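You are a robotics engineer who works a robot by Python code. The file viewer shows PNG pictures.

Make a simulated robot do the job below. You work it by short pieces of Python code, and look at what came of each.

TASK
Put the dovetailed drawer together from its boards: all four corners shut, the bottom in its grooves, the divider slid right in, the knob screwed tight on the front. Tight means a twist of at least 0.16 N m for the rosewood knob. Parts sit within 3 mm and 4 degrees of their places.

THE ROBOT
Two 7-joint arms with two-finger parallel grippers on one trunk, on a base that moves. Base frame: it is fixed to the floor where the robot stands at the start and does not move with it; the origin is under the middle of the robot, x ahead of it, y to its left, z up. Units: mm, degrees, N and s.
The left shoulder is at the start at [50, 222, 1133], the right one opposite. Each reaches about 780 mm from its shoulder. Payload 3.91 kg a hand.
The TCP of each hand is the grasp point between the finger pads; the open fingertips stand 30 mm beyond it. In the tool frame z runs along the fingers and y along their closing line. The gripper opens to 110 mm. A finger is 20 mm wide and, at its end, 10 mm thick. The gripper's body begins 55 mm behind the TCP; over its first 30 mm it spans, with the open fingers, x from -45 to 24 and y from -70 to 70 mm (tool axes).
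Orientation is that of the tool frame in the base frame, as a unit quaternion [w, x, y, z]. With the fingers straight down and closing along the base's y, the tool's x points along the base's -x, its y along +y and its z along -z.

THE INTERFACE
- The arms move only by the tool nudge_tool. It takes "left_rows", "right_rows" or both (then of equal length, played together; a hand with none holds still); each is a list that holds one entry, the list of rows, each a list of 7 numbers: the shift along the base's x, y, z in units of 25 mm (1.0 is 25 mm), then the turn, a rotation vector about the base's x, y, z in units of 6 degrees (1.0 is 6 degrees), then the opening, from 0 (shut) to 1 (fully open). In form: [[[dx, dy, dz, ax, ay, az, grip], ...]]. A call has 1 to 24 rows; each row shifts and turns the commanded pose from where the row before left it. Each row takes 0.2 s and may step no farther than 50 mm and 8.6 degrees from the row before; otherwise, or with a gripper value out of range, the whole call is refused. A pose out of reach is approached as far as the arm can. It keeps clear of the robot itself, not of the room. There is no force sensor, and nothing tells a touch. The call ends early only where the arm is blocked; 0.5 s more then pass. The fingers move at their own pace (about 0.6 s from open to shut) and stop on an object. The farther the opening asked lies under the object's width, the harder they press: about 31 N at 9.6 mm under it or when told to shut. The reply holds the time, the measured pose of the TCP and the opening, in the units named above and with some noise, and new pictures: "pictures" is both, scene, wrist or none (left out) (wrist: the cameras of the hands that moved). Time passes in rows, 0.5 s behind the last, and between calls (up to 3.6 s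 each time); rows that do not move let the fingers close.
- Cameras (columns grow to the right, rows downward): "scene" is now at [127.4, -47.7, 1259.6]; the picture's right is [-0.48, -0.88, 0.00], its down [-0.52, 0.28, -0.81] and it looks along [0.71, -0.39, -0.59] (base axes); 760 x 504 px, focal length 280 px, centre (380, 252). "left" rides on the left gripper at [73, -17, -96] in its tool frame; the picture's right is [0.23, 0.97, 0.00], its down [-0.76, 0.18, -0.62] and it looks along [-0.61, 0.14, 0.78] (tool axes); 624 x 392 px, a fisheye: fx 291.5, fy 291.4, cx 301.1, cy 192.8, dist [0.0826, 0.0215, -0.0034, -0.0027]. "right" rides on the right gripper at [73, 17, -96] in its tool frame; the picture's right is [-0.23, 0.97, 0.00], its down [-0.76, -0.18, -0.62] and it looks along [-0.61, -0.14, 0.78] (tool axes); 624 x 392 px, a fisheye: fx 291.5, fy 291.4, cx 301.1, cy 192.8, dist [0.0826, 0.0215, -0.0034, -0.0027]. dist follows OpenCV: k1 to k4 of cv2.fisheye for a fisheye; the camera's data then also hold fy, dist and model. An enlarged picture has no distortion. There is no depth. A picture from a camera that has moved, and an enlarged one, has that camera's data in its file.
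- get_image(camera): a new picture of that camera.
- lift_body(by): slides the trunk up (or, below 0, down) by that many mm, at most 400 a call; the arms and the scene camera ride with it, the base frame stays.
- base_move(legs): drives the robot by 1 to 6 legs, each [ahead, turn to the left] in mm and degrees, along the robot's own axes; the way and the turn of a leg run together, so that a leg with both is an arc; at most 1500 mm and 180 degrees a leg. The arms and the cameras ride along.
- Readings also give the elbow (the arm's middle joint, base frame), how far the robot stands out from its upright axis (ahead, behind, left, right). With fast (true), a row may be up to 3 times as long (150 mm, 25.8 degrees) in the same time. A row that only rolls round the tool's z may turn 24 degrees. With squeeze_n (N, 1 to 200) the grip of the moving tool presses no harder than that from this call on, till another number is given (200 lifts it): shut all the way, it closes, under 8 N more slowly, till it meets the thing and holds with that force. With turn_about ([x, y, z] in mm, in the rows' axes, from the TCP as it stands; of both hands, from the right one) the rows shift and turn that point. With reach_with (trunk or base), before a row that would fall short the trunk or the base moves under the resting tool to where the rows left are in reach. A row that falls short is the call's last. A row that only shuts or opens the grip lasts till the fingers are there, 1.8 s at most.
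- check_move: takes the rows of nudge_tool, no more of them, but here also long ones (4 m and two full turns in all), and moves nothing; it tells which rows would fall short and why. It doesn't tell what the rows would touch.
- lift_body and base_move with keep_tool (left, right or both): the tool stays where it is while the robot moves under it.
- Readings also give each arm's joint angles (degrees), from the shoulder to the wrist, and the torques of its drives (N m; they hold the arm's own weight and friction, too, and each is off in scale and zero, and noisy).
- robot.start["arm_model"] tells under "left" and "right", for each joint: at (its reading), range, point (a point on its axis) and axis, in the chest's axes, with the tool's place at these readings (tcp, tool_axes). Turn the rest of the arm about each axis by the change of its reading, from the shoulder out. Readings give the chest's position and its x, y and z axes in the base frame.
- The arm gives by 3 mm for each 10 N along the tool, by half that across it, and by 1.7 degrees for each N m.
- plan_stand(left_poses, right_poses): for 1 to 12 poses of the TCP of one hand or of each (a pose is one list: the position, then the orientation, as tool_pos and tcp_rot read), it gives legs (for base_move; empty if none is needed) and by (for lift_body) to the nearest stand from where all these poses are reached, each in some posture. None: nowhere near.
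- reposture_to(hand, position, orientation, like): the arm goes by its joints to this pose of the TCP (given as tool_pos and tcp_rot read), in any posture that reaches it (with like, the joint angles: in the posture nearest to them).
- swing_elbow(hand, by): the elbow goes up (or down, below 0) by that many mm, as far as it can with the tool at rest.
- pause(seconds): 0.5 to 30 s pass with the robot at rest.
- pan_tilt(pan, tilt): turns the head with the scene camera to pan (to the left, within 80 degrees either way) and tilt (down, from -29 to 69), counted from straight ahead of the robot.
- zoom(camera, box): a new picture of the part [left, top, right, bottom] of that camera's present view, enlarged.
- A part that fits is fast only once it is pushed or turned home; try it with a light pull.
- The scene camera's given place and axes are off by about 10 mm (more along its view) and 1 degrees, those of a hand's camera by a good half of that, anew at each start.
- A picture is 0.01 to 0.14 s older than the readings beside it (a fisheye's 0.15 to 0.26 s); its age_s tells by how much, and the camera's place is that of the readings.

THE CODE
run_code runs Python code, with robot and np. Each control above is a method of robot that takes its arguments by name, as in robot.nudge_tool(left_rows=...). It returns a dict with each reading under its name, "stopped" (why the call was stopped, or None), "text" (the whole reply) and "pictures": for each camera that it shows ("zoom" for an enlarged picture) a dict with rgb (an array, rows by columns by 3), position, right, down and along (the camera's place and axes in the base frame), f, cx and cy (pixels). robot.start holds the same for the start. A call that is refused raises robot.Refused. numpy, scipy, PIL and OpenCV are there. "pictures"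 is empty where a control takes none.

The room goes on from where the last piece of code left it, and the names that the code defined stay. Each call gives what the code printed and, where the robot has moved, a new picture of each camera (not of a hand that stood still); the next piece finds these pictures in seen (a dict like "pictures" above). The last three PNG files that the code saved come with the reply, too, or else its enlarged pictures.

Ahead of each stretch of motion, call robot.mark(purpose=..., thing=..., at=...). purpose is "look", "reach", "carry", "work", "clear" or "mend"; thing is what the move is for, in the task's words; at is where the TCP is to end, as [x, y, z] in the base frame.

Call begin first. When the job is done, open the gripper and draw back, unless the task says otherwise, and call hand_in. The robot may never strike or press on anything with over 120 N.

Request:
begin()

```text
The code runs in /workdir/runs/start0.
t: 0.0
left_tool_pos: [464.5, 27.6, 1060.0]
left_tcp_rot: [0.0, 0.0, 1.0, 0.0]
left_grip_width: 109.8
left_joint angles: [95.1, 13.9, -74.8, 80.6, -87.7, 107.0, -112.3]
left_joint torques: [9.7, -0.5, 7.73, -0.23, 0.05, 0.0, -0.03]
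left_elbow: [341.9, 274.1, 1165.2]
right_tool_pos: [278.1, -292.6, 1086.3]
right_tcp_rot: [0.001, 0.001, 1.0, 0.0]
right_grip_width: 109.6
right_joint angles: [-7.4, 109.0, 33.7, 131.4, -58.8, 95.6, -130.1]
right_joint torques: [5.17, 4.93, 4.81, -2.64, 0.1, 0.12, 0.03]
right_elbow: [79.8, -498.6, 1238.2]
trunk travel left (down, up): [-375.0, 107.0]
robot x, y, heading: [-1.3, 0.9, 0.1]
stands out: [510.0, 293.0, 342.0, 571.0]
chest position: [-0.2, -0.2, 1132.5]
chest axes: [[1.0, 0.0, 0.0], [0.0, 1.0, 0.0], [0.0, 0.0, 1.0]]
head pan, tilt: [-28.6, 36.2]
at 0 s; pictures: scene, right, left
```

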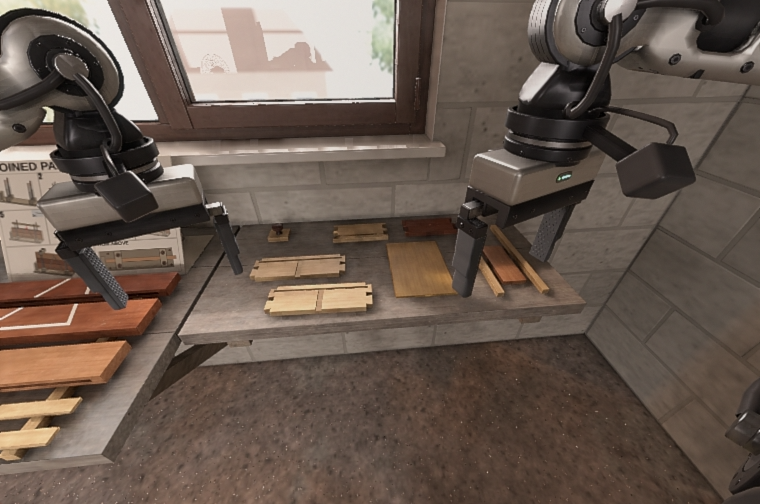

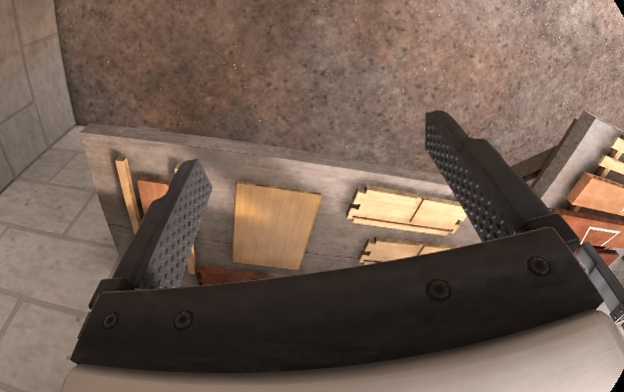

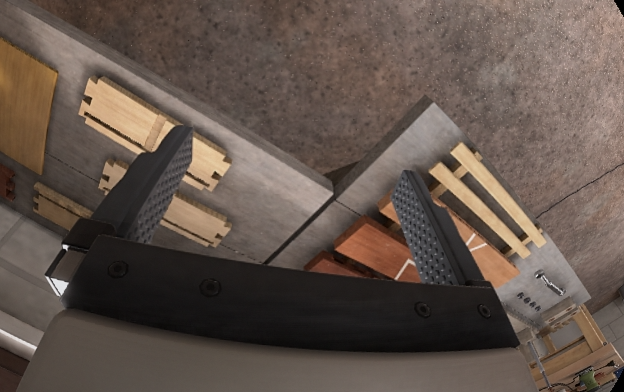

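```python
print(robot.start.keys())
print(robot.start['arm_model'])
from PIL import Image
def z(cam,box,name):
    r=robot.zoom(camera=cam,box=box)
    p=r['pictures']['zoom']
    Image.fromarray(p['rgb']).save(name)
    print(name,p['rgb'].shape,{k:v for k,v in p.items() if k!='rgb'})
    return p
z('scene',[0,140,200,290],'a.png')
z('scene',[230,200,410,330],'b.png')
z('scene',[380,200,580,330],'c.png')
```

```text
dict_keys(['stopped', 'text', 't', 'left_tool_pos', 'left_tcp_rot', 'left_grip_width', 'left_joint angles', 'left_joint torques', 'left_elbow', 'right_tool_pos', 'right_tcp_rot', 'right_grip_width', 'right_joint angles', 'right_joint torques', 'right_elbow', 'trunk travel left (down, up)', 'robot x, y, heading', 'stands out', 'chest position', 'chest axes', 'head pan, tilt', 'pictures', 'arm_model'])
{'left': {'at': [95.08, 13.86, -74.78, 80.57, -87.68, 107.0, -112.28], 'range': [[-66.0, 170.0], [-23.0, 147.0], [-147.0, 147.0], [2.0, 144.0], [-164.0, 164.0], [-115.0, 115.0], [-172.0, 172.0]], 'point': [[50.0, 157.8, 0.0], [50.0, 222.2, 0.0], [136.3, 243.6, 7.7], [341.9, 274.8, 31.2], [393.8, 201.0, 58.9], [464.8, 27.7, 116.2], [464.8, 27.7, 61.2]], 'axis': [[0.0, -1.0, 0.0], [-0.0885, 0.0, 0.9961], [-0.9671, -0.2395, -0.086], [0.1481, -0.2549, -0.9556], [-0.3625, 0.885, -0.2922], [0.9254, 0.3791, -0.0001], [0.0001, -0.0001, 1.0]], 'slides': [False, False, False, False, False, False, False], 'tcp': [464.7, 27.7, -73.8], 'tool_axes': [[-1.0, 0.0001, 0.0001], [0.0001, 1.0, 0.0001], [-0.0001, 0.0001, -1.0]]}, 'right': {'at': [-7.36, 108.96, 33.74, 131.36, -58.81, 95.6, -130.08], 'range': [[-66.0, 170.0], [-23.0, 147.0], [-147.0, 147.0], [2.0, 144.0], [-164.0, 164.0], [-115.0, 115.0], [-172.0, 172.0]], 'point': [[50.0, -157.8, 0.0], [50.0, -222.2, 0.0], [53.7, -306.7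, 28.8], [80.2, -500.1, 104.2], [151.8, -441.8, 123.5], [277.6, -292.9, 142.8], [277.6, -292.9, 87.8]], 'axis': [[0.0, -1.0, 0.0], [-0.9918, 0.0, 0.1281], [0.0416, -0.9457, 0.3223], [-0.45, 0.2702, 0.8512], [0.6421, 0.7603, 0.0981], [-0.764, 0.6452, -0.0003], [0.0005, 0.0002, -1.0]], 'slides': [False, False, False, False, False, False, False], 'tcp': [277.7, -292.9, -47.2], 'tool_axes': [[-1.0, 0.0018, -0.0005], [0.0018, 1.0, 0.0002], [0.0005, 0.0002, -1.0]]}}
a.png (504, 760, 3) {'position': array([ 127.4,  -47.7, 1259.6]), 'right': array([-0.479 , -0.8778,  0.    ]), 'down': array([-0.5187,  0.2831, -0.8067]), 'along': array([ 0.7081, -0.3864, -0.5909]), 'f': 941.6, 'cx': 1276.8, 'cy': 376.3, 'age_s': 0.13}
b.png (504, 760, 3) {'position': array([ 127.4,  -47.7, 1259.6]), 'right': array([-0.479 , -0.8778,  0.    ]), 'down': array([-0.5187,  0.2831, -0.8067]), 'along': array([ 0.7081, -0.3864, -0.5909]), 'f': 1086.4, 'cx': 612.6, 'cy': 201.6, 'age_s': 0.13}
c.png (504, 760, 3) {'position': array([ 127.4,  -47.7, 1259.6]), 'right': array([-0.479 , -0.8778,  0.    ]), 'down': array([-0.5187,  0.2831, -0.8067]), 'along': array([ 0.7081, -0.3864, -0.5909]), 'f': 1064.9, 'cx': 0.0, 'cy': 202.6, 'age_s': 0.13}
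at 0 s; pictures: a.png, b.png, c.png
```

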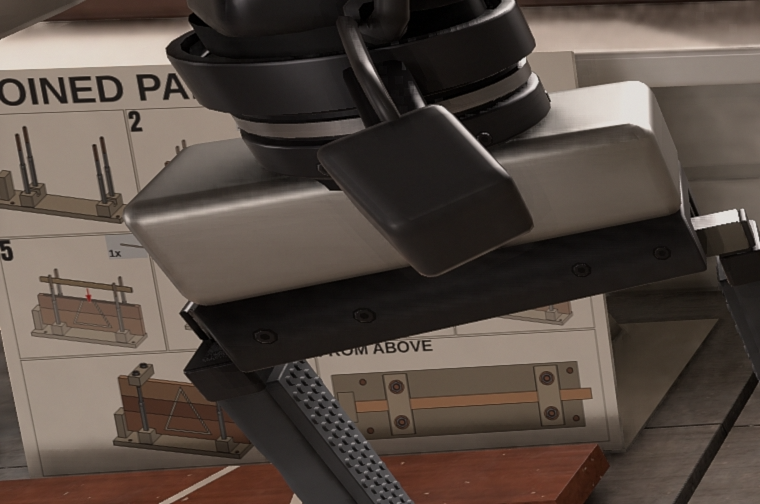

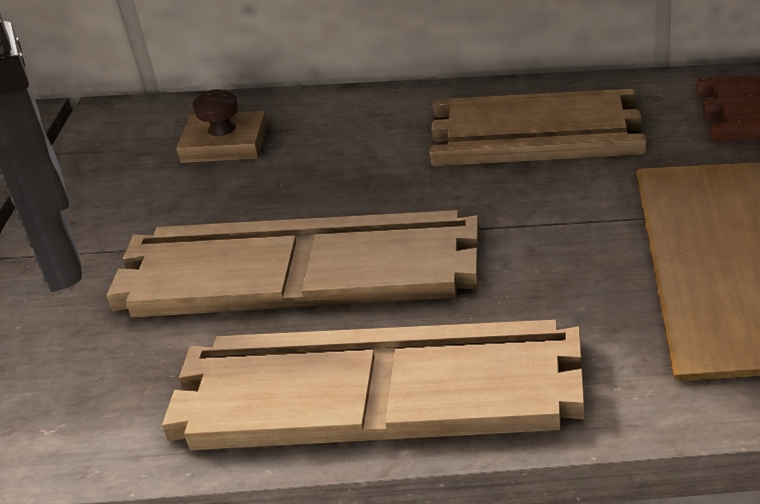

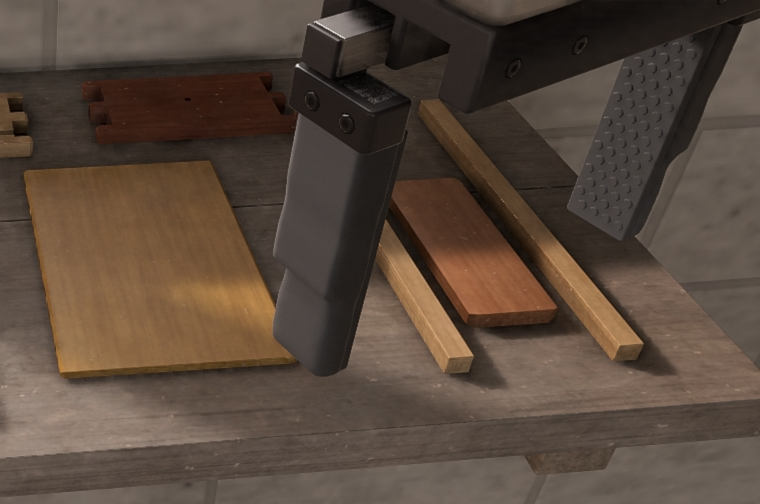

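```python
z('scene',[255,275,380,325],'a.png')
z('scene',[320,212,400,252],'b.png')
z('scene',[392,205,472,250],'c.png')
```

```text
a.png (504, 760, 3) {'position': array([ 127.4,  -47.7, 1259.6]), 'right': array([-0.479 , -0.8778,  0.    ]), 'down': array([-0.5187,  0.2831, -0.8067]), 'along': array([ 0.7081, -0.3864, -0.5909]), 'f': 1703.8, 'cx': 760.0, 'cy': -39.8, 'age_s': 0.13}
b.png (504, 760, 3) {'position': array([ 127.4,  -47.7, 1259.6]), 'right': array([-0.479 , -0.8778,  0.    ]), 'down': array([-0.5187,  0.2831, -0.8067]), 'along': array([ 0.7081, -0.3864, -0.5909]), 'f': 2662.2, 'cx': 570.0, 'cy': 442.0, 'age_s': 0.13}
c.png (504, 760, 3) {'position': array([ 127.4,  -47.7, 1259.6]), 'right': array([-0.479 , -0.8778,  0.    ]), 'down': array([-0.5187,  0.2831, -0.8067]), 'along': array([ 0.7081, -0.3864, -0.5909]), 'f': 2662.2, 'cx': -114.0, 'cy': 484.8, 'age_s': 0.13}
at 0 s; pictures: a.png, b.png, c.png
```

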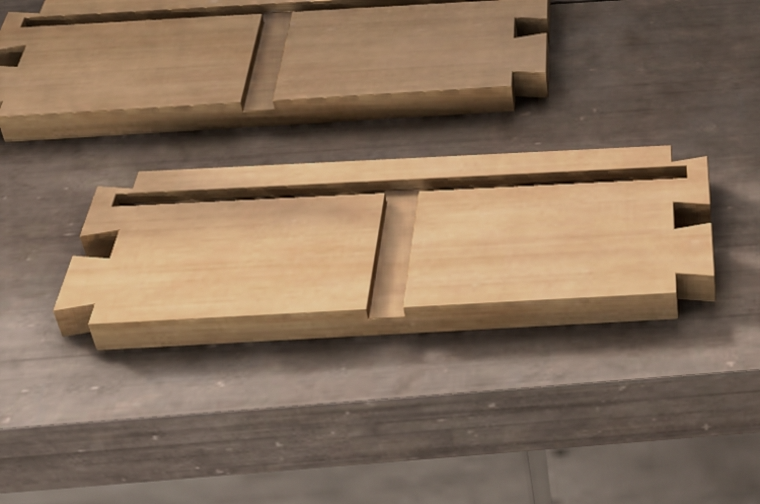

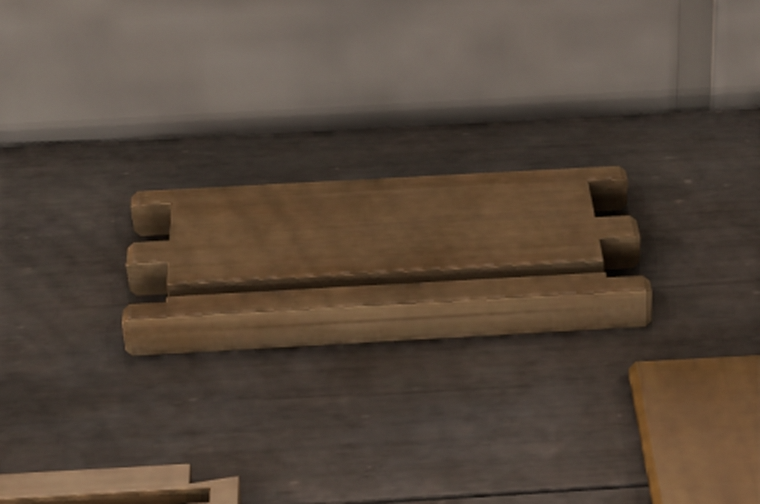

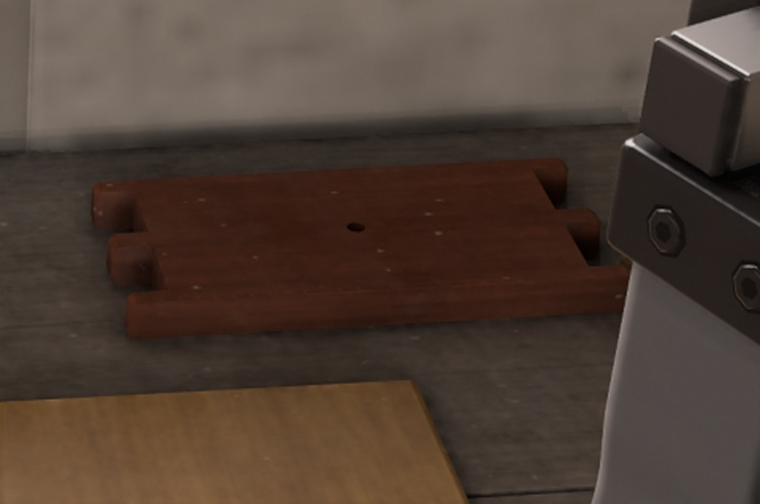

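```python
z('right',[335,170,480,270],'a.png')
z('left',[60,60,260,260],'b.png')
z('right',[90,130,330,300],'c.png')
```

```text
a.png (624, 624, 3) {'position': array([ 204.2, -275.5, 1181.9]), 'right': array([ 0.2275,  0.9738, -0.001 ]), 'down': array([ 0.7612, -0.1772,  0.6239]), 'along': array([ 0.6073, -0.1426, -0.7816]), 'f': 1090.3, 'cx': -127.8, 'cy': 196.6, 'age_s': 0.191}
b.png (624, 624, 3) {'position': array([ 390.7,   11.6, 1155.6]), 'right': array([-0.2285,  0.9736,  0.001 ]), 'down': array([0.7613, 0.1781, 0.6235]), 'along': array([ 0.6068,  0.1433, -0.7818]), 'f': 681.7, 'cx': 720.7, 'cy': 414.5, 'age_s': 0.165}
c.png (624, 624, 3) {'position': array([ 204.2, -275.5, 1181.9]), 'right': array([ 0.2275,  0.9738, -0.001 ]), 'down': array([ 0.7612, -0.1772,  0.6239]), 'along': array([ 0.6073, -0.1426, -0.7816]), 'f': 645.7, 'cx': 557.5, 'cy': 251.1, 'age_s': 0.191}
at 0 s; pictures: a.png, b.png, c.png
```

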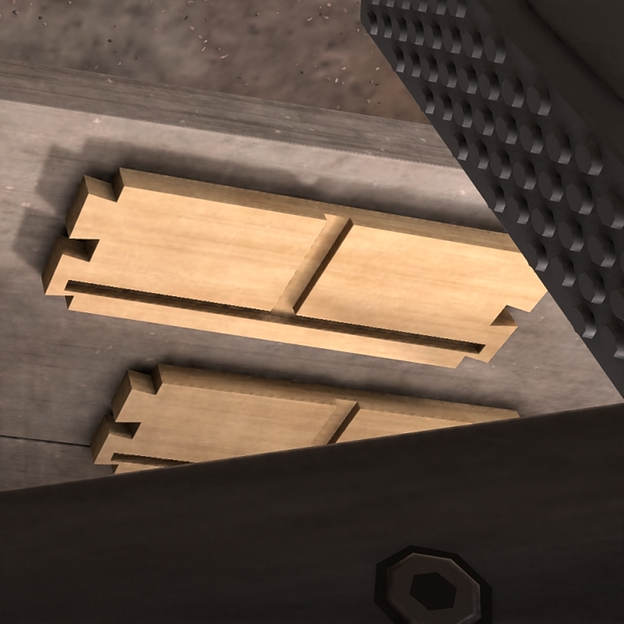

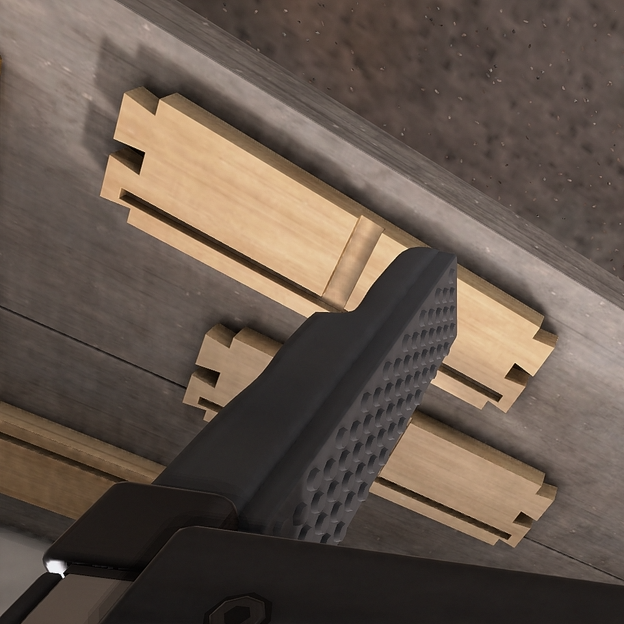

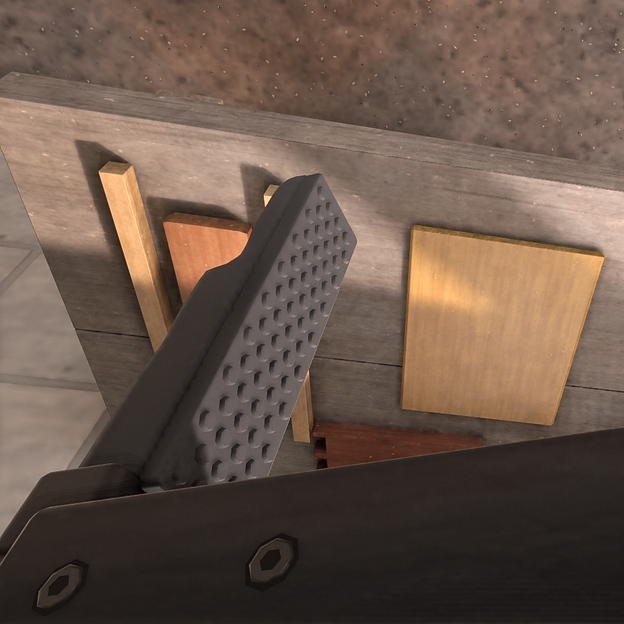

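```python
import cv2
from scipy.spatial.transform import Rotation as Rot
np.set_printoptions(precision=1,suppress=True,linewidth=160)
def ray(p,u,v):
    if 'dist' in p and p.get('dist') is not None:
        K=np.array([[p['f'],0,p['cx']],[0,p['fy'],p['cy']],[0,0,1.]])
        xy=cv2.fisheye.undistortPoints(np.array([[[u,v]]],float),K,np.array(p['dist'],float))[0,0]
    else:
        xy=((u-p['cx'])/p['f'],(v-p['cy'])/p['f'])
    d=np.array(p['along'])+xy[0]*np.array(p['right'])+xy[1]*np.array(p['down'])
    return np.array(p['position'],float),d/np.linalg.norm(d)
def tri(*rays):
    A=np.zeros((3,3));b=np.zeros(3)
    for o,d in rays:
        M=np.eye(3)-np.outer(d,d);A+=M;b+=M@o
    x=np.linalg.solve(A,b)
    return x,[round(float(np.linalg.norm(np.cross(x-o,d))),1) for o,d in rays]
def onz(p,u,v,zz):
    o,d=ray(p,u,v);return o+d*(zz-o[2])/d[2]
S1=z('scene',[255,275,380,325],'a.png')
R1=z('right',[335,170,480,270],'a.png')
L1=z('left',[60,60,260,260],'a.png')
print(tri(ray(S1,676,292),ray(L1,159,99),ray(R1,121,187)))
print(tri(ray(S1,670,146),ray(L1,127,221),ray(R1,68,309)))
print(tri(ray(S1,139,171),ray(R1,457,367)))
print(tri(ray(S1,405,316),ray(L1,361,214),ray(R1,325,214)))
print(tri(ray(L1,159,99),ray(R1,121,187)))
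print(tri(ray(L1,127,221),ray(R1,68,309)))
print(robot.start['pictures']['left'].keys())
import os
for f in ['a.png','b.png','c.png']: os.remove(f)
```

```text
a.png (504, 760, 3) {'position': array([ 127.4,  -47.7, 1259.6]), 'right': array([-0.5, -0.9,  0. ]), 'down': array([-0.5,  0.3, -0.8]), 'along': array([ 0.7, -0.4, -0.6]), 'f': 1703.8, 'cx': 760.0, 'cy': -39.8, 'age_s': 0.13}
a.png (624, 624, 3) {'position': array([ 204.2, -275.5, 1181.9]), 'right': array([ 0.2,  1. , -0. ]), 'down': array([ 0.8, -0.2,  0.6]), 'along': array([ 0.6, -0.1, -0.8]), 'f': 1090.3, 'cx': -127.8, 'cy': 196.6, 'age_s': 0.191}
a.png (624, 624, 3) {'position': array([ 390.7,   11.6, 1155.6]), 'right': array([-0.2,  1. ,  0. ]), 'down': array([0.8, 0.2, 0.6]), 'along': array([ 0.6,  0.1, -0.8]), 'f': 681.7, 'cx': 720.7, 'cy': 414.5, 'age_s': 0.165}
(array([ 536.1, -236. ,  784.4]), [7.2, 9.6, 2.5])
(array([ 608. , -268.9,  786.5]), [7.2, 9.8, 2.6])
(array([698.5, -69.7, 780.3]), [2.0, 2.0])
(array([ 575.9, -143.2,  782.7]), [7.8, 10.4, 2.7])
(array([ 536.2, -237. ,  789.8]), [5.9, 5.9])
(array([ 607.9, -269.8,  791.4]), [6.1, 6.1])
dict_keys(['position', 'right', 'down', 'along', 'f', 'cx', 'cy', 'fy', 'dist', 'model', 'age_s', 'rgb'])
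at 0 s; pictures: 011_zoom.png, 012_zoom.png, 013_zoom.png
```

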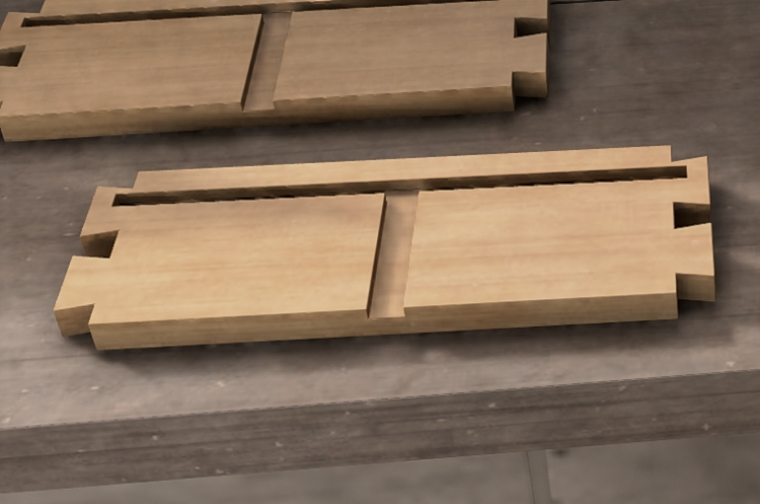

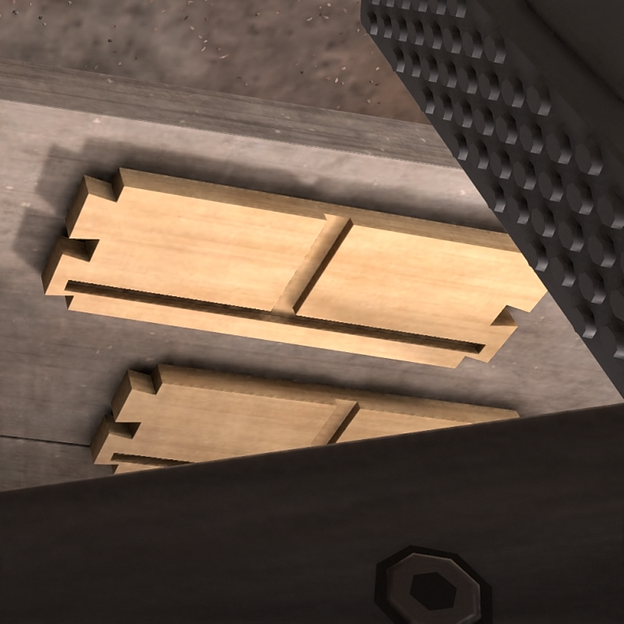

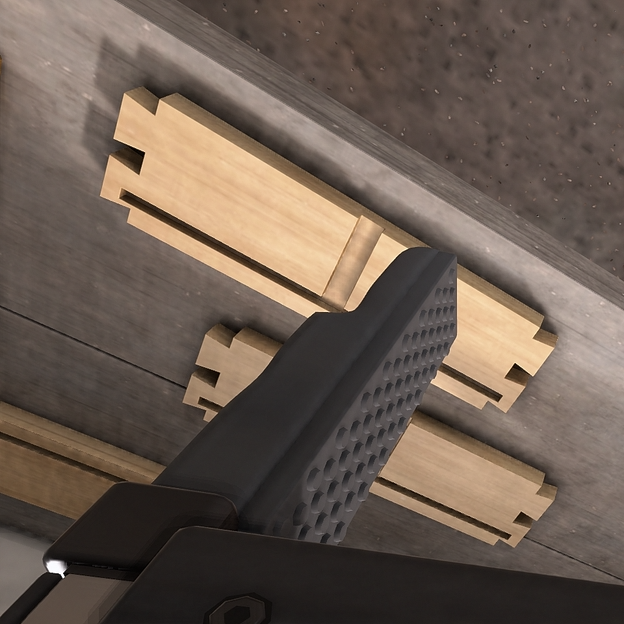

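```python
def proj(p,P):
    P=np.asarray(P,float)
    d=P-np.array(p['position'])
    x=d@np.array(p['right']);y=d@np.array(p['down']);zz=d@np.array(p['along'])
    if p.get('dist') is not None:
        r=np.hypot(x,y);th=np.arctan2(r,zz);k=p['dist']
        td=th*(1+k[0]*th**2+k[1]*th**4+k[2]*th**6+k[3]*th**8)
        s=td/np.maximum(r,1e-9)
        return np.stack([p['f']*x*s+p['cx'],p['fy']*y*s+p['cy']],-1)
    zz=np.where(zz>1e-6,zz,np.nan)
    return np.stack([p['f']*x/zz+p['cx'],p['f']*y/zz+p['cy']],-1)
def Z(cam,box):
    return robot.zoom(camera=cam,box=list(map(float,box)))['pictures']['zoom']
def ortho(ps,o,ex,ey,W,H,s):
    # picture: pixel (c,r) -> o+ex*c/s+ey*r/s
    c,r=np.meshgrid(np.arange(int(W*s)),np.arange(int(H*s)))
    P=np.array(o)+c[...,None]/s*np.array(ex)+r[...,None]/s*np.array(ey)
    out=np.zeros(c.shape+(3,),np.uint8)
    for p in ps:
        uv=np.nan_to_num(proj(p,P),nan=-1e4).astype(np.float32)
        h,w=p['rgb'].shape[:2]
        im=cv2.remap(p['rgb'],uv[...,0]-0.5,uv[...,1]-0.5,cv2.INTER_CUBIC,borderMode=cv2.BORDER_REPLICATE)
        m=(uv[...,0]>0.5)&(uv[...,0]<w-0.5)&(uv[...,1]>0.5)&(uv[...,1]<h-0.5)
        out[m]=im[m]
    return out
tiles=[Z('scene',[x,y,x+140,y+93]) for x in (160,290,420,480) for y in (195,275)]
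S0=robot.get_image(camera='scene')['pictures']['scene']
a=np.radians(-24.5)
U=np.array([np.cos(a),np.sin(a),0]);V=np.array([-np.sin(a),np.cos(a),0]) # U into the bench, V to left
o=900*U+V*350+[0,0,785]
o=1050*U+V*400+[0,0,785]
im=ortho([S0]+tiles,o,-V,-U,1100,600,1.2)
for u in range(500,1051,50):
    r=int((1050-u)*1.2);cv2.line(im,(0,r),(12,r),(255,255,0),1);cv2.putText(im,str(u),(14,r+4),0,0.4,(255,255,0),1)
for v in range(-700,401,50):
    c=int((400-v)*1.2);cv2.line(im,(c,0),(c,12),(255,255,0),1);cv2.putText(im,str(v),(c-12,24),0,0.4,(255,255,0),1)
Image.fromarray(im).save('o.png')
```

```text
at 0 s; pictures: o.png
```

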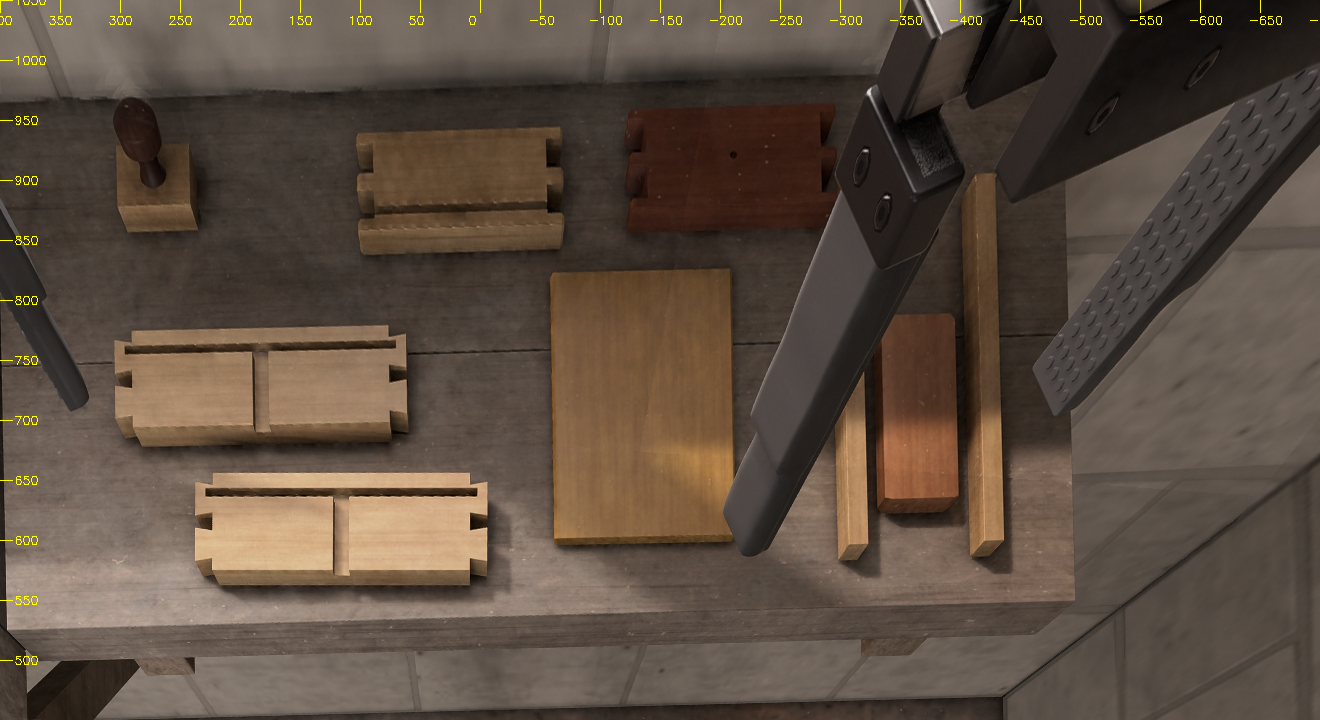

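```python
def uv(P): 
    P=np.asarray(P);return np.stack([P@U,P@V,P[...,2]],-1)
for n,(a_,b_,zz) in dict(leftbench_corner=(110,455,770),lb2=(0,462,770),lb3=(180,335,770),bench_r=(586,303,770),bench_rb=(500,213,770),floorcorner=(586,336,0),floor_r=(720,475,0),floor_l=(230,362,0)).items():
    P=onz(S0,a_,b_,zz);print(n,P,uv(P))
r=robot.get_image(camera='scene');print(r.keys());print(r['text'])
def show(p,name,gain=1.0,gamma=1.0):
    im=p['rgb'] if isinstance(p,dict) else p
    im=(255*np.clip(gain*(im/255.)**gamma,0,1)).astype(np.uint8)
    Image.fromarray(im).save(name)
show(Z('scene',[255,215,305,248]),'a.png',1.3,0.7)
show(Z('scene',[396,213,441,243]),'b.png',1.6,0.7)
show(Z('scene',[470,250,560,310]),'c.png',1.1,0.8)
```

```text
leftbench_corner [458.1 229.1 770. ] [321.8 398.5 770. ]
lb2 [524.2 368.5 770. ] [324.2 552.7 770. ]
lb3 [656.2 143.5 770. ] [537.7 402.7 770. ]
bench_r [ 301.  -698.2  770. ] [ 563.4 -510.6  770. ]
bench_rb [ 715.8 -867.8  770. ] [1011.2 -492.9  770. ]
floorcorner [  430.6 -1480.      0. ] [ 1005.6 -1168.1     0. ]
floor_r [ -164.7 -1300.5     0. ] [  389.4 -1251.7     0. ]
floor_l [1183.4  222.4    0. ] [984.6 693.2   0. ]
dict_keys(['stopped', 'text', 'taken', 'pictures'])
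taken
at 0 s; pictures: a.png, b.png, c.png
```

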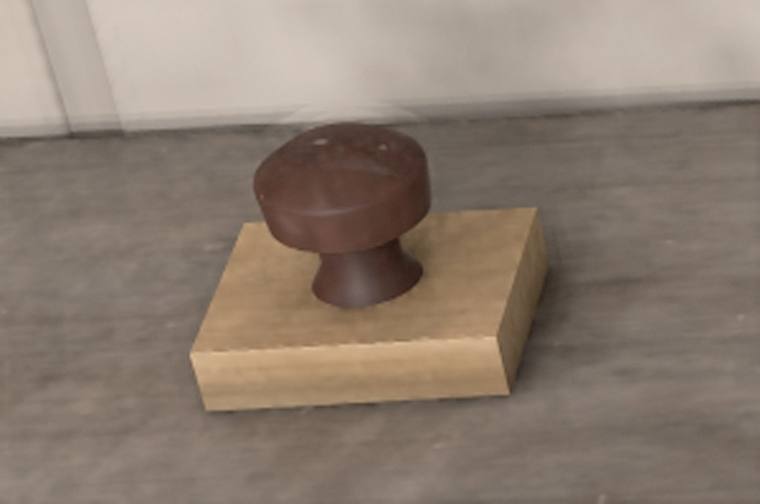

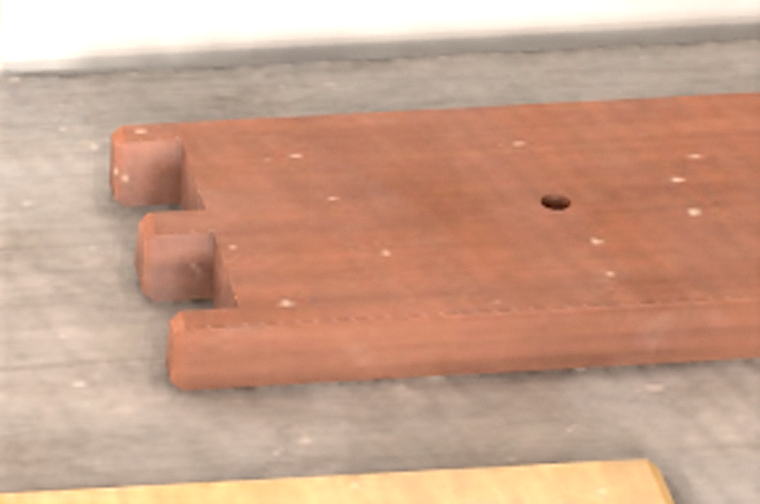

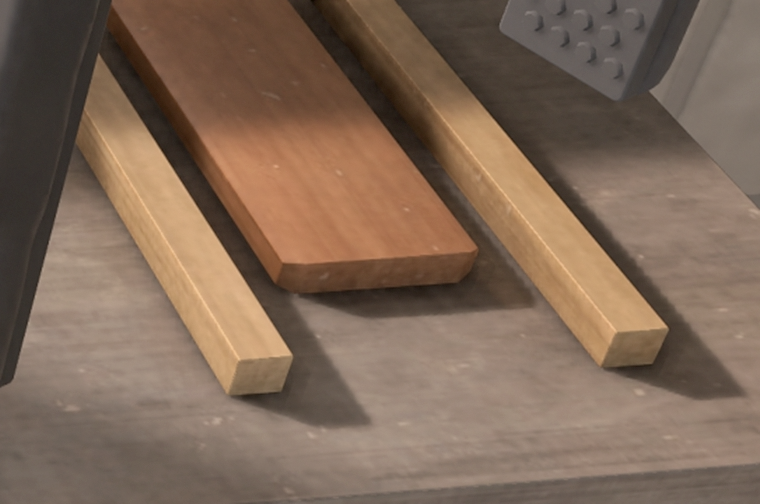

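```python
show(Z('right',[395,185,445,235]),'a.png',1.0,0.9)
show(Z('right',[340,180,395,235]),'b.png',1.0,0.9)
show(Z('left',[70,65,140,135]),'c.png',1.0,0.9)
```

```text
at 0 s; pictures: a.png, b.png, c.png
```

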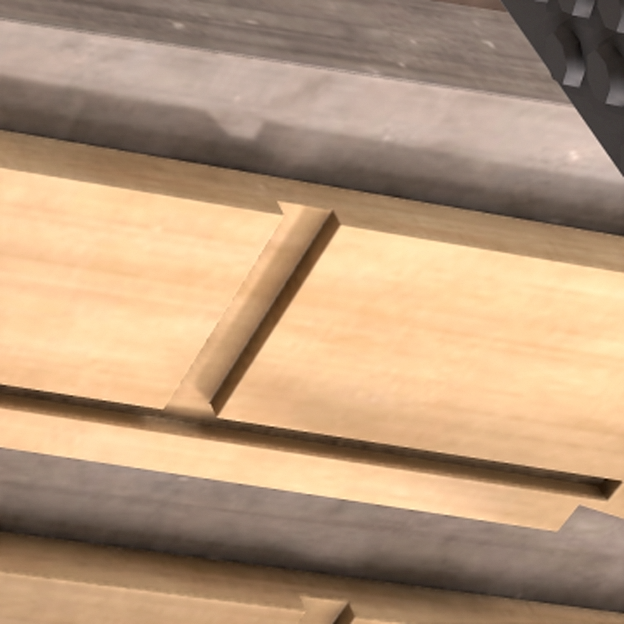

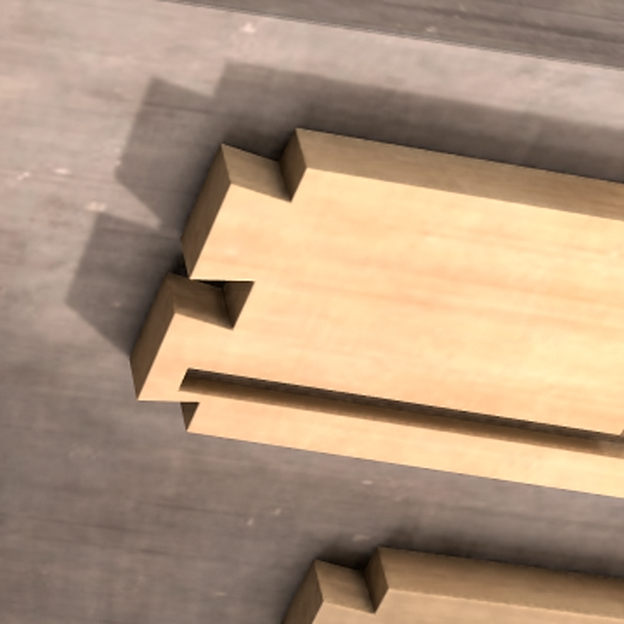

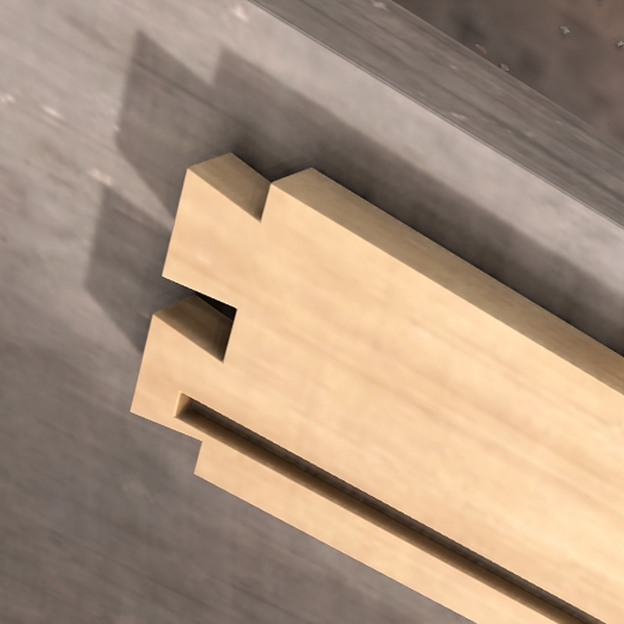

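```python
A_=Z('scene',[380,115,470,175]);show(A_,'a.png',1.0,0.9);print({k:v for k,v in A_.items() if k!='rgb'})
B_=Z('scene',[140,120,460,260]);show(B_,'b.png',1.0,0.9)
C_=Z('left',[0,150,200,392]);show(C_,'c.png',1.2,0.8)
```

```text
{'position': array([ 127.4,  -47.7, 1259.6]), 'right': array([-0.5, -0.9,  0. ]), 'down': array([-0.5,  0.3, -0.8]), 'along': array([ 0.7, -0.4, -0.6]), 'f': 2353.9, 'cx': 2.0, 'cy': 1150.8, 'age_s': 0.13}
at 0 s; pictures: a.png, b.png, c.png
```

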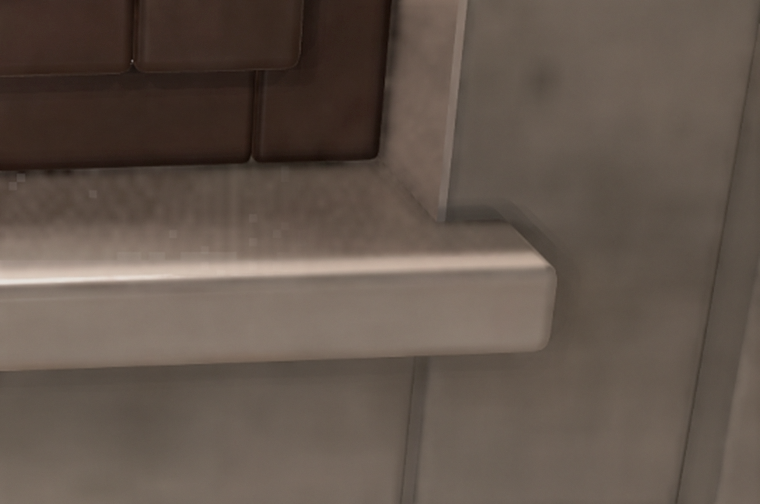

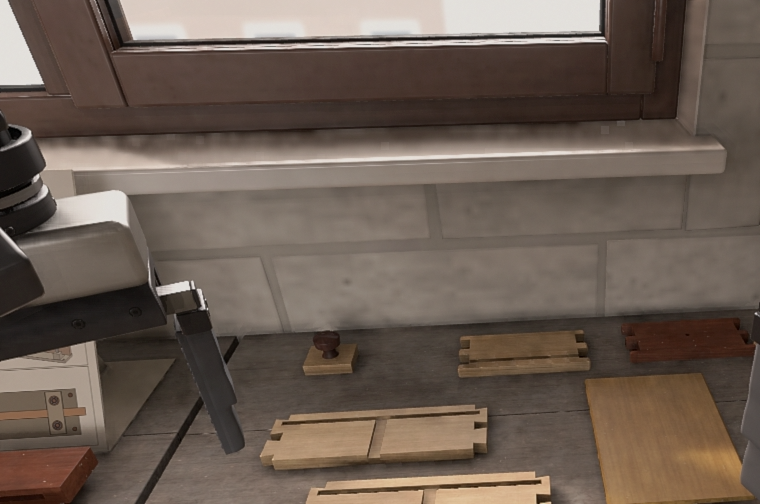

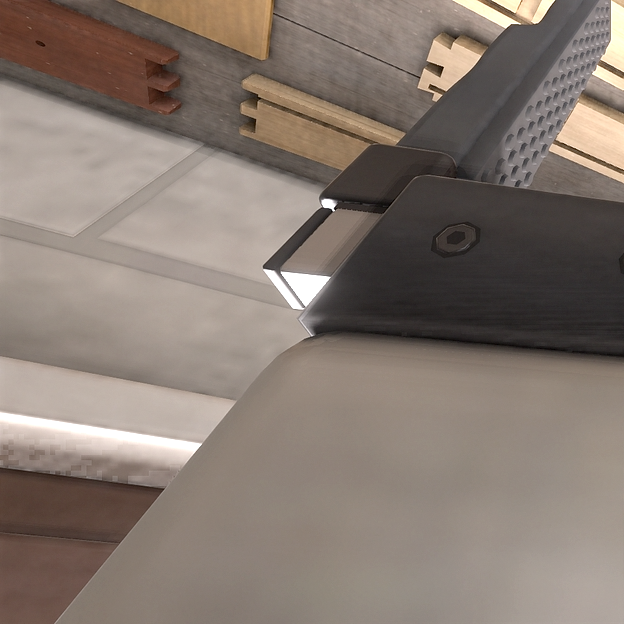

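```python
def onplane(p,u_,v_,n,d0):
    o,d=ray(p,u_,v_);n=np.array(n);return o+d*(d0-o@n)/(d@n)
print('back edge',[uv(onz(B_,*q,770)) for q in [(240,337),(500,324),(750,311)]])
for uw in (995,1010):
    P=onplane(A_,510,220,U,uw);print('sill back',uv(P),'front',uv(onz(A_,553,265,P[2])))
uvp=proj(robot.start['pictures']['left'],900*U-130*V+[0,0,780]);print(uvp)
L2=Z('left',[uvp[0]-30,uvp[1]-30,uvp[0]+30,uvp[1]+30]);show(L2,'a.png',1.4,0.7)
print(tri(ray(B_,700,331),ray(C_,41,43)))
print(uv(tri(ray(B_,700,331),ray(C_,41,43))[0]))
```

```text
back edge [array([986. , 420.3, 770. ]), array([996.6,  50.7, 770. ]), array([1009. , -327.8,  770. ])]
sill back [ 995.  -234.4 1031. ] front [ 938.9 -235.2 1031. ]
sill back [1010.  -238.6 1027. ] front [ 952.9 -239.4 1027. ]
[ 15.3 173.6]
Traceback (most recent call last):
  File "code9", line 8, in <module>
    L2=Z('left',[uvp[0]-30,uvp[1]-30,uvp[0]+30,uvp[1]+30]);show(L2,'a.png',1.4,0.7)
  File "code5", line 14, in Z
    return robot.zoom(camera=cam,box=list(map(float,box)))['pictures']['zoom']
           ~~~~~~~~~~^^^^^^^^^^^^^^^^^^^^^^^^^^^^^^^^^^^^^
Refused: -14.679325536086708 is not a number from 0 to 624
at 0 s; pictures: none, as the robot has not moved
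```

```python
L2=Z('left',[0,150,50,200]);show(L2,'a.png',1.4,0.7)
print(tri(ray(B_,700,331),ray(C_,41,43)))
print(uv(tri(ray(B_,700,331),ray(C_,41,43))[0]))
```

```text
(array([ 791.1, -630.2,  761.3]), [5.7, 5.7])
[ 981.2 -245.5  761.3]
at 0 s; pictures: a.png
```

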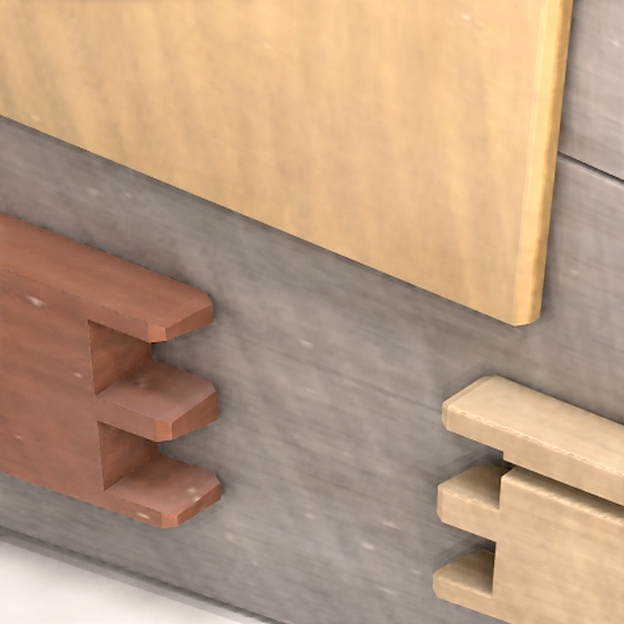

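```python
from scipy.optimize import least_squares
from scipy.ndimage import map_coordinates, gaussian_filter
import pickle
def T_(R=np.eye(3),t=(0,0,0)):
    M=np.eye(4);M[:3,:3]=R;M[:3,3]=t;return M
def X6(v): return T_(Rot.from_rotvec(np.radians(v[3:6])).as_matrix(),v[:3])
def ap(M,P): return np.asarray(P,float)@M[:3,:3].T+M[:3,3]
def Rz(a): return Rot.from_euler('z',a,degrees=True).as_matrix()
def Rx(a): return Rot.from_euler('x',a,degrees=True).as_matrix()
def Ry(a): return Rot.from_euler('y',a,degrees=True).as_matrix()
def camT(p):
    R=np.stack([p['right'],p['down'],p['along']],1).astype(float)
    u_,_,vt=np.linalg.svd(R);return T_(u_@vt,p['position'])
CAL={'scene':np.zeros(6),'left':np.zeros(6),'right':np.zeros(6)}
def cor(p,cal=None,extra=None):
    M=camT(p)@X6(CAL[p['cam']] if cal is None else cal)
    if extra is not None: M=extra@M
    q=dict(p);q['position']=M[:3,3];q['right']=M[:3,0];q['down']=M[:3,1];q['along']=M[:3,2];return q
SIZE={'scene':(760,504),'left':(624,392),'right':(624,392)}
def Z(cam,box):
    W,H=SIZE[cam];b=[max(0,box[0]),max(0,box[1]),min(W,box[2]),min(H,box[3])]
    p=dict(robot.zoom(camera=cam,box=[float(x) for x in b])['pictures']['zoom']);p['cam']=cam;return p
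def G(cam):
    p=dict(robot.get_image(camera=cam)['pictures'][cam]);p['cam']=cam;return p
def ZP(cam,pts,m=6,full=None):
    full=full or G(cam)
    q=proj(cor(full),np.array(pts).reshape(-1,3))
    lo=q.min(0)-m;hi=q.max(0)+m
    return Z(cam,[lo[0],lo[1],hi[0],hi[1]])
from scipy.spatial import ConvexHull
def prism(poly,z0,z1): return np.array([[x,y,zz] for x,y in poly for zz in (z0,z1)],float)
def box(x0,x1,y0,y1,z0,z1): return prism([(x0,y0),(x1,y0),(x1,y1),(x0,y1)],z0,z1)
def hidden(P,C,hulls,eps=0.08):
    # P points, C camera, same frame as hulls
    h=np.zeros(len(P),bool);D=C-P
    for eq in hulls:
        a=P@eq[:,:3].T+eq[:,3]+eps; b=D@eq[:,:3].T
        with np.errstate(divide='ignore',invalid='ignore'):
            t=-a/b
        lo=np.max(np.where(b<0,t,0),1);lo=np.maximum(lo,0);hi=np.minimum(np.min(np.where(b>0,t,1),1),1)
        h|=(lo<hi)&~np.any((np.abs(b)<1e-12)&(a>0),1)
    return h
def hulls_of(parts): return [ConvexHull(p).equations for p in parts]
def loop(poly,zz): return [((*poly[i],zz),(*poly[(i+1)%len(poly)],zz)) for i in range(len(poly))]
D=dict(L=241.,W=80.,T=14.,Ls=213.,a0=10.,a1=7.,b0=27.,b1=30.,g0=22.,g1=28.5,gl=226.,hw=13.,hd=5.)
# tails: inner edge at |y|=a0 (root) a1 (tip); outer edge at |y|=b0 (root), b1 (tip)
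def side_model(D):
    L,W,T,Ls=D['L']/2,D['W']/2,D['T'],D['Ls']/2
    a0,a1,b0,b1=D['a0'],D['a1'],D['b0'],D['b1']
    end=[(Ls,-W),(Ls,-b0),(L,-b1),(L,-a1),(Ls,-a0),(Ls,a0),(L,a1),(L,b1),(Ls,b0),(Ls,W)]
    poly=end+[(-x,-y) for x,y in end]
    h=D['hw']/2;g0,g1,gl=D['g0'],D['g1'],D['gl']/2;hd=D['hd']
    E=loop(poly,T)[:-1]+[((-Ls,-W,T),(-h,-W,T)),((h,-W,T),(Ls,-W,T))]+loop(poly,0)+[((x,y,0),(x,y,T)) for x,y in poly]
    E+=[((-gl,g1,T),(gl,g1,T)),((-gl,g0,T),(-h,g0,T)),((h,g0,T),(gl,g0,T)),((gl,g0,T),(gl,g1,T)),((-gl,g0,T),(-gl,g1,T))]
    for s in(-1,1): E+=[((s*h,-W,T),(s*h,g0,T)),((s*h,-W,T-hd),(s*h,g0,T-hd)),((s*h,-W,T-hd),(s*h,-W,T))]
    E+=[((-h,-W,T-hd),(h,-W,T-hd))]
    parts=[box(-Ls,Ls,-W,W,0,T-hd),box(-Ls,-h,-W,W,0,T),box(h,Ls,-W,W,0,T)]
    for sx in(-1,1):
        for sy in(-1,1): parts.append(prism([(sx*(Ls-.5),sy*a0),(sx*L,sy*a1),(sx*L,sy*b1),(sx*(Ls-.5),sy*b0)],0,T))
    return np.array(E,float),parts
def samples(E,step):
    I=[];S=[]
    for i,(a,b) in enumerate(E):
        l=np.linalg.norm(b-a);n=max(2,int(min(l/step,6+l/step/4)))
        m=min(0.25,1.2/max(l,1e-6))
        for s in np.linspace(m,1-m,n): I.append(i);S.append(s)
    return np.array(I),np.array(S)
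def visible(p,M,E,parts,I,S,occ=()):
    P=E[I,0]*(1-S[:,None])+E[I,1]*S[:,None]
    C=ap(np.linalg.inv(M),p['position'])
    v=~hidden(P,C,hulls_of(parts))
    Pw=ap(M,P)
    if len(occ): v&=~hidden(Pw,np.array(p['position']),occ)
    q=proj(p,Pw);h,w=p['rgb'].shape[:2]
    v&=np.isfinite(q).all(1)&(q[:,0]>4)&(q[:,0]<w-4)&(q[:,1]>4)&(q[:,1]<h-4)
    return v,Pw,q
def match(p,M,E,parts,R,step=2.,occ=(),thr=1.2):
    I,S=samples(E,step);v,Pw,q=visible(p,M,E,parts,I,S,occ)
    I,S,Pw,q=I[v],S[v],Pw[v],q[v]
    if len(I)==0: return dict(I=I,S=S,q=q,n=q,w=S)
    d=(E[I,1]-E[I,0])@M[:3,:3].T;d/=np.linalg.norm(d,axis=1)[:,None]
    t=proj(p,Pw+d*.5)-q;tl=np.linalg.norm(t,axis=1);t/=tl[:,None]+1e-9;n=np.stack([-t[:,1],t[:,0]],1)
    if 'sm' not in p.setdefault('cache',{}):
        p['cache']['sm']=gaussian_filter(255*(p['rgb']/255.)**0.6,(1.0,1.0,0)).astype(np.float32)
    im=p['cache']['sm'];k=np.arange(-R-1,R+1.01,.5)
    prof=0
    for o in(-2,0,2):
        xy=q[:,None]+n[:,None]*k[None,:,None]+t[:,None]*o-0.5
        prof=prof+np.stack([map_coordinates(im[...,c],[xy[...,1],xy[...,0]],order=1,mode='nearest') for c in range(3)],-1)/3
    g=np.linalg.norm(prof[:,2:]-prof[:,:-2],axis=2);kk=k[1:-1]
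    pk=np.zeros_like(g,bool);pk[:,1:-1]=(g[:,1:-1]>=g[:,:-2])&(g[:,1:-1]>g[:,2:])
    sc=np.where(pk,np.sqrt(g)*np.exp(-.5*(kk/(R*.8))**2),0)
    j=np.clip(sc.argmax(1),1,len(kk)-2);r=np.arange(len(j))
    g0,g1,g2=g[r,j-1],g[r,j],g[r,j+1]
    off=kk[j]+.5*np.clip(.5*(g0-g2)/(g0-2*g1+g2-1e-9),-1,1)
    ok=(g1>thr)&(sc.max(1)>0)&(tl>0.15)
    return dict(I=I[ok],S=S[ok],q=(q+n*off[:,None])[ok],n=n[ok],w=np.clip(g1[ok]/6,0.2,1))
def resid(p,M,E,m):
    P=E[m['I'],0]*(1-m['S'][:,None])+E[m['I'],1]*m['S'][:,None]
    return np.nan_to_num(((proj(p,ap(M,P))-m['q'])*m['n']).sum(1))*m['w']
def draw(p,items,im=None,occ=(),gain=1.,gamma=.8):
    if im is None: im=(255*np.clip(gain*(p['rgb']/255.)**gamma,0,1)).astype(np.uint8).copy()
    for it in items:
        M,(E,parts)=it[:2];col=it[2] if len(it)>2 else (0,255,255)
        I=np.concatenate([[i]*max(3,int(np.linalg.norm(e[1]-e[0])/1.0)) for i,e in enumerate(E)]).astype(int)
        S=np.concatenate([np.linspace(0,1,max(3,int(np.linalg.norm(e[1]-e[0])/1.0))) for e in E])
        v,Pw,q=visible(p,M,E,parts,I,S,occ)
        for x,y in q[v]: im[int(y),int(x)]=col
    return im
def save(im,name): Image.fromarray(im).save(name)
def BT(u,v,zz,yaw=0): # bench pose: local x along -V (to the right), y along U
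    return T_(Rz(-24.5-90+yaw),u*U+v*V+[0,0,zz])
OBJ={'B':BT(615,115.5,771,0),'A':BT(735,183,771,1.3)}
full={c:G(c) for c in SIZE}
V0={}
for k in 'AB':
    pts=ap(OBJ[k],box(-122,122,-42,42,0,14))
    for c in SIZE: V0[c,k]=ZP(c,pts,8,full[c])
for k,(u_,v_,l_,w_) in dict(back=(905,16,90,45),front=(922,-211,90,45),panel=(712,-135,80,118),div=(712,-365,80,130),knob=(900,272,45,55)).items():
    V0['scene',k]=ZP('scene',ap(BT(u_,v_,771),box(-l_,l_,-w_,w_,0,16)),5,full['scene'])
V0['right','panel']=Z('right',[225,170,335,280]);V0['left','front']=L2;V0['left','front']['cam']='left'
V0['scene','rf']=Z('scene',[440,190,590,305]);V0['scene','lf']=Z('scene',[60,190,260,320])
sm=side_model(D)
save(draw(V0['scene','B'],[(OBJ['B'],sm)]),'a.png')
save(draw(V0['left','B'],[(OBJ['B'],sm)]),'b.png')
save(draw(V0['right','B'],[(OBJ['B'],sm)]),'c.png')
```

```text
at 0 s; pictures: a.png, b.png, c.png
```

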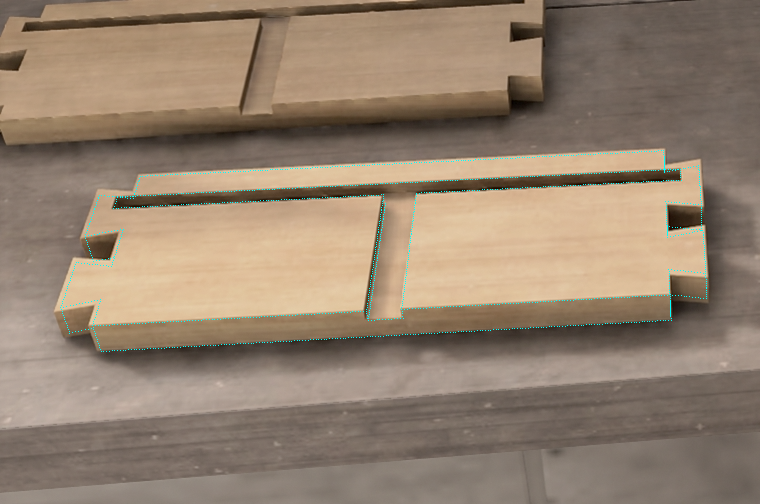

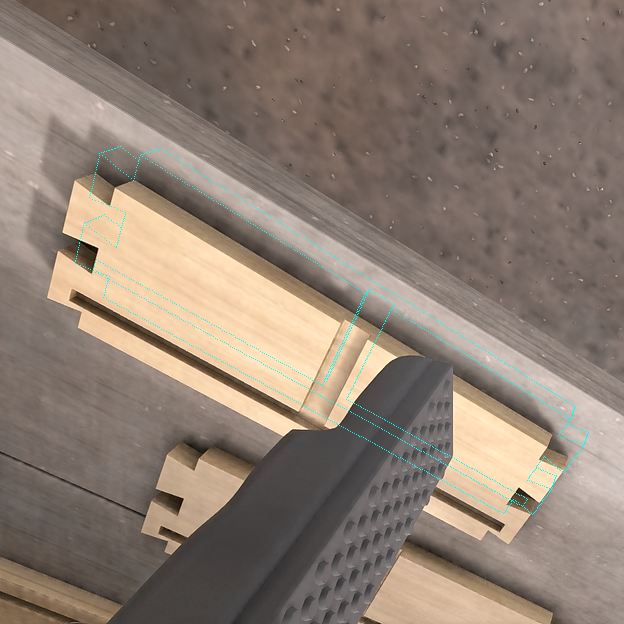

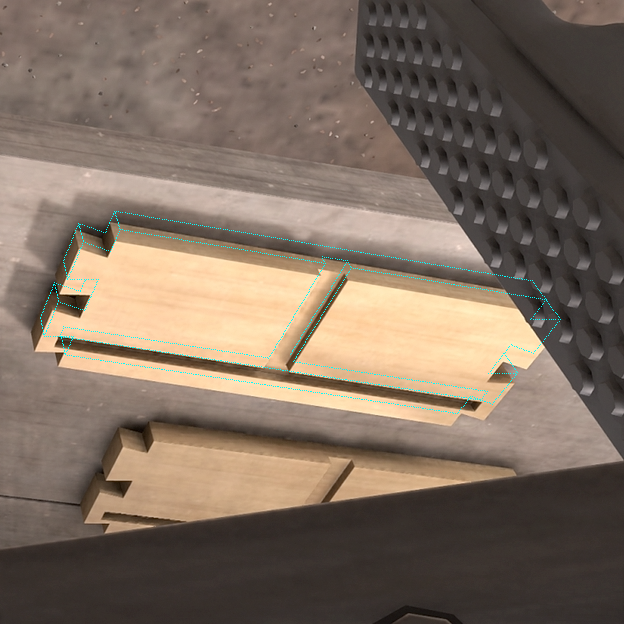

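```python
def toolT(r,h):
    q=r[h+'_tcp_rot'];return T_(Rot.from_quat([q[1],q[2],q[3],q[0]]).as_matrix(),r[h+'_tool_pos'])
def finger_model(w,s,tip=30.,z0=-25.,hw=10.,th=10.):
    y=s*w/2;y2=s*(w/2+th)
    E=[((-hw,y,z0),(-hw,y,tip)),((hw,y,z0),(hw,y,tip)),((-hw,y,tip),(hw,y,tip)),((hw,y,tip),(hw,y2,tip)),((-hw,y,tip),(-hw,y2,tip)),((-hw,y2,tip),(hw,y2,tip)),((hw,y2,10),(hw,y2,tip)),((-hw,y2,10),(-hw,y2,tip))]
    return np.array(E,float),[box(-hw,hw,min(y,y2),max(y,y2),-55,tip)]
st=robot.start
F0={}
for h in ('left','right'):
    for s in(-1,1):
        F0[h,s]=ZP(h,ap(toolT(st,h),box(-12,12,s*55,s*66,-35,31)),10,full[h])
ims=[draw(F0[h,s],[(toolT(st,h),finger_model(110,s))],gain=1.6,gamma=.7) for h in('left','right') for s in(-1,1)]
save(np.hstack(ims[:2]),'a.png');save(np.hstack(ims[2:]),'b.png')
save(np.hstack([draw(V0['scene',k],[(toolT(st,h),finger_model(110,s)) for s in(-1,1)],gain=1.5,gamma=.7) for k,h in(('lf','left'),('rf','right'))]),'c.png')
```

```text
at 0 s; pictures: a.png, b.png, c.png
```

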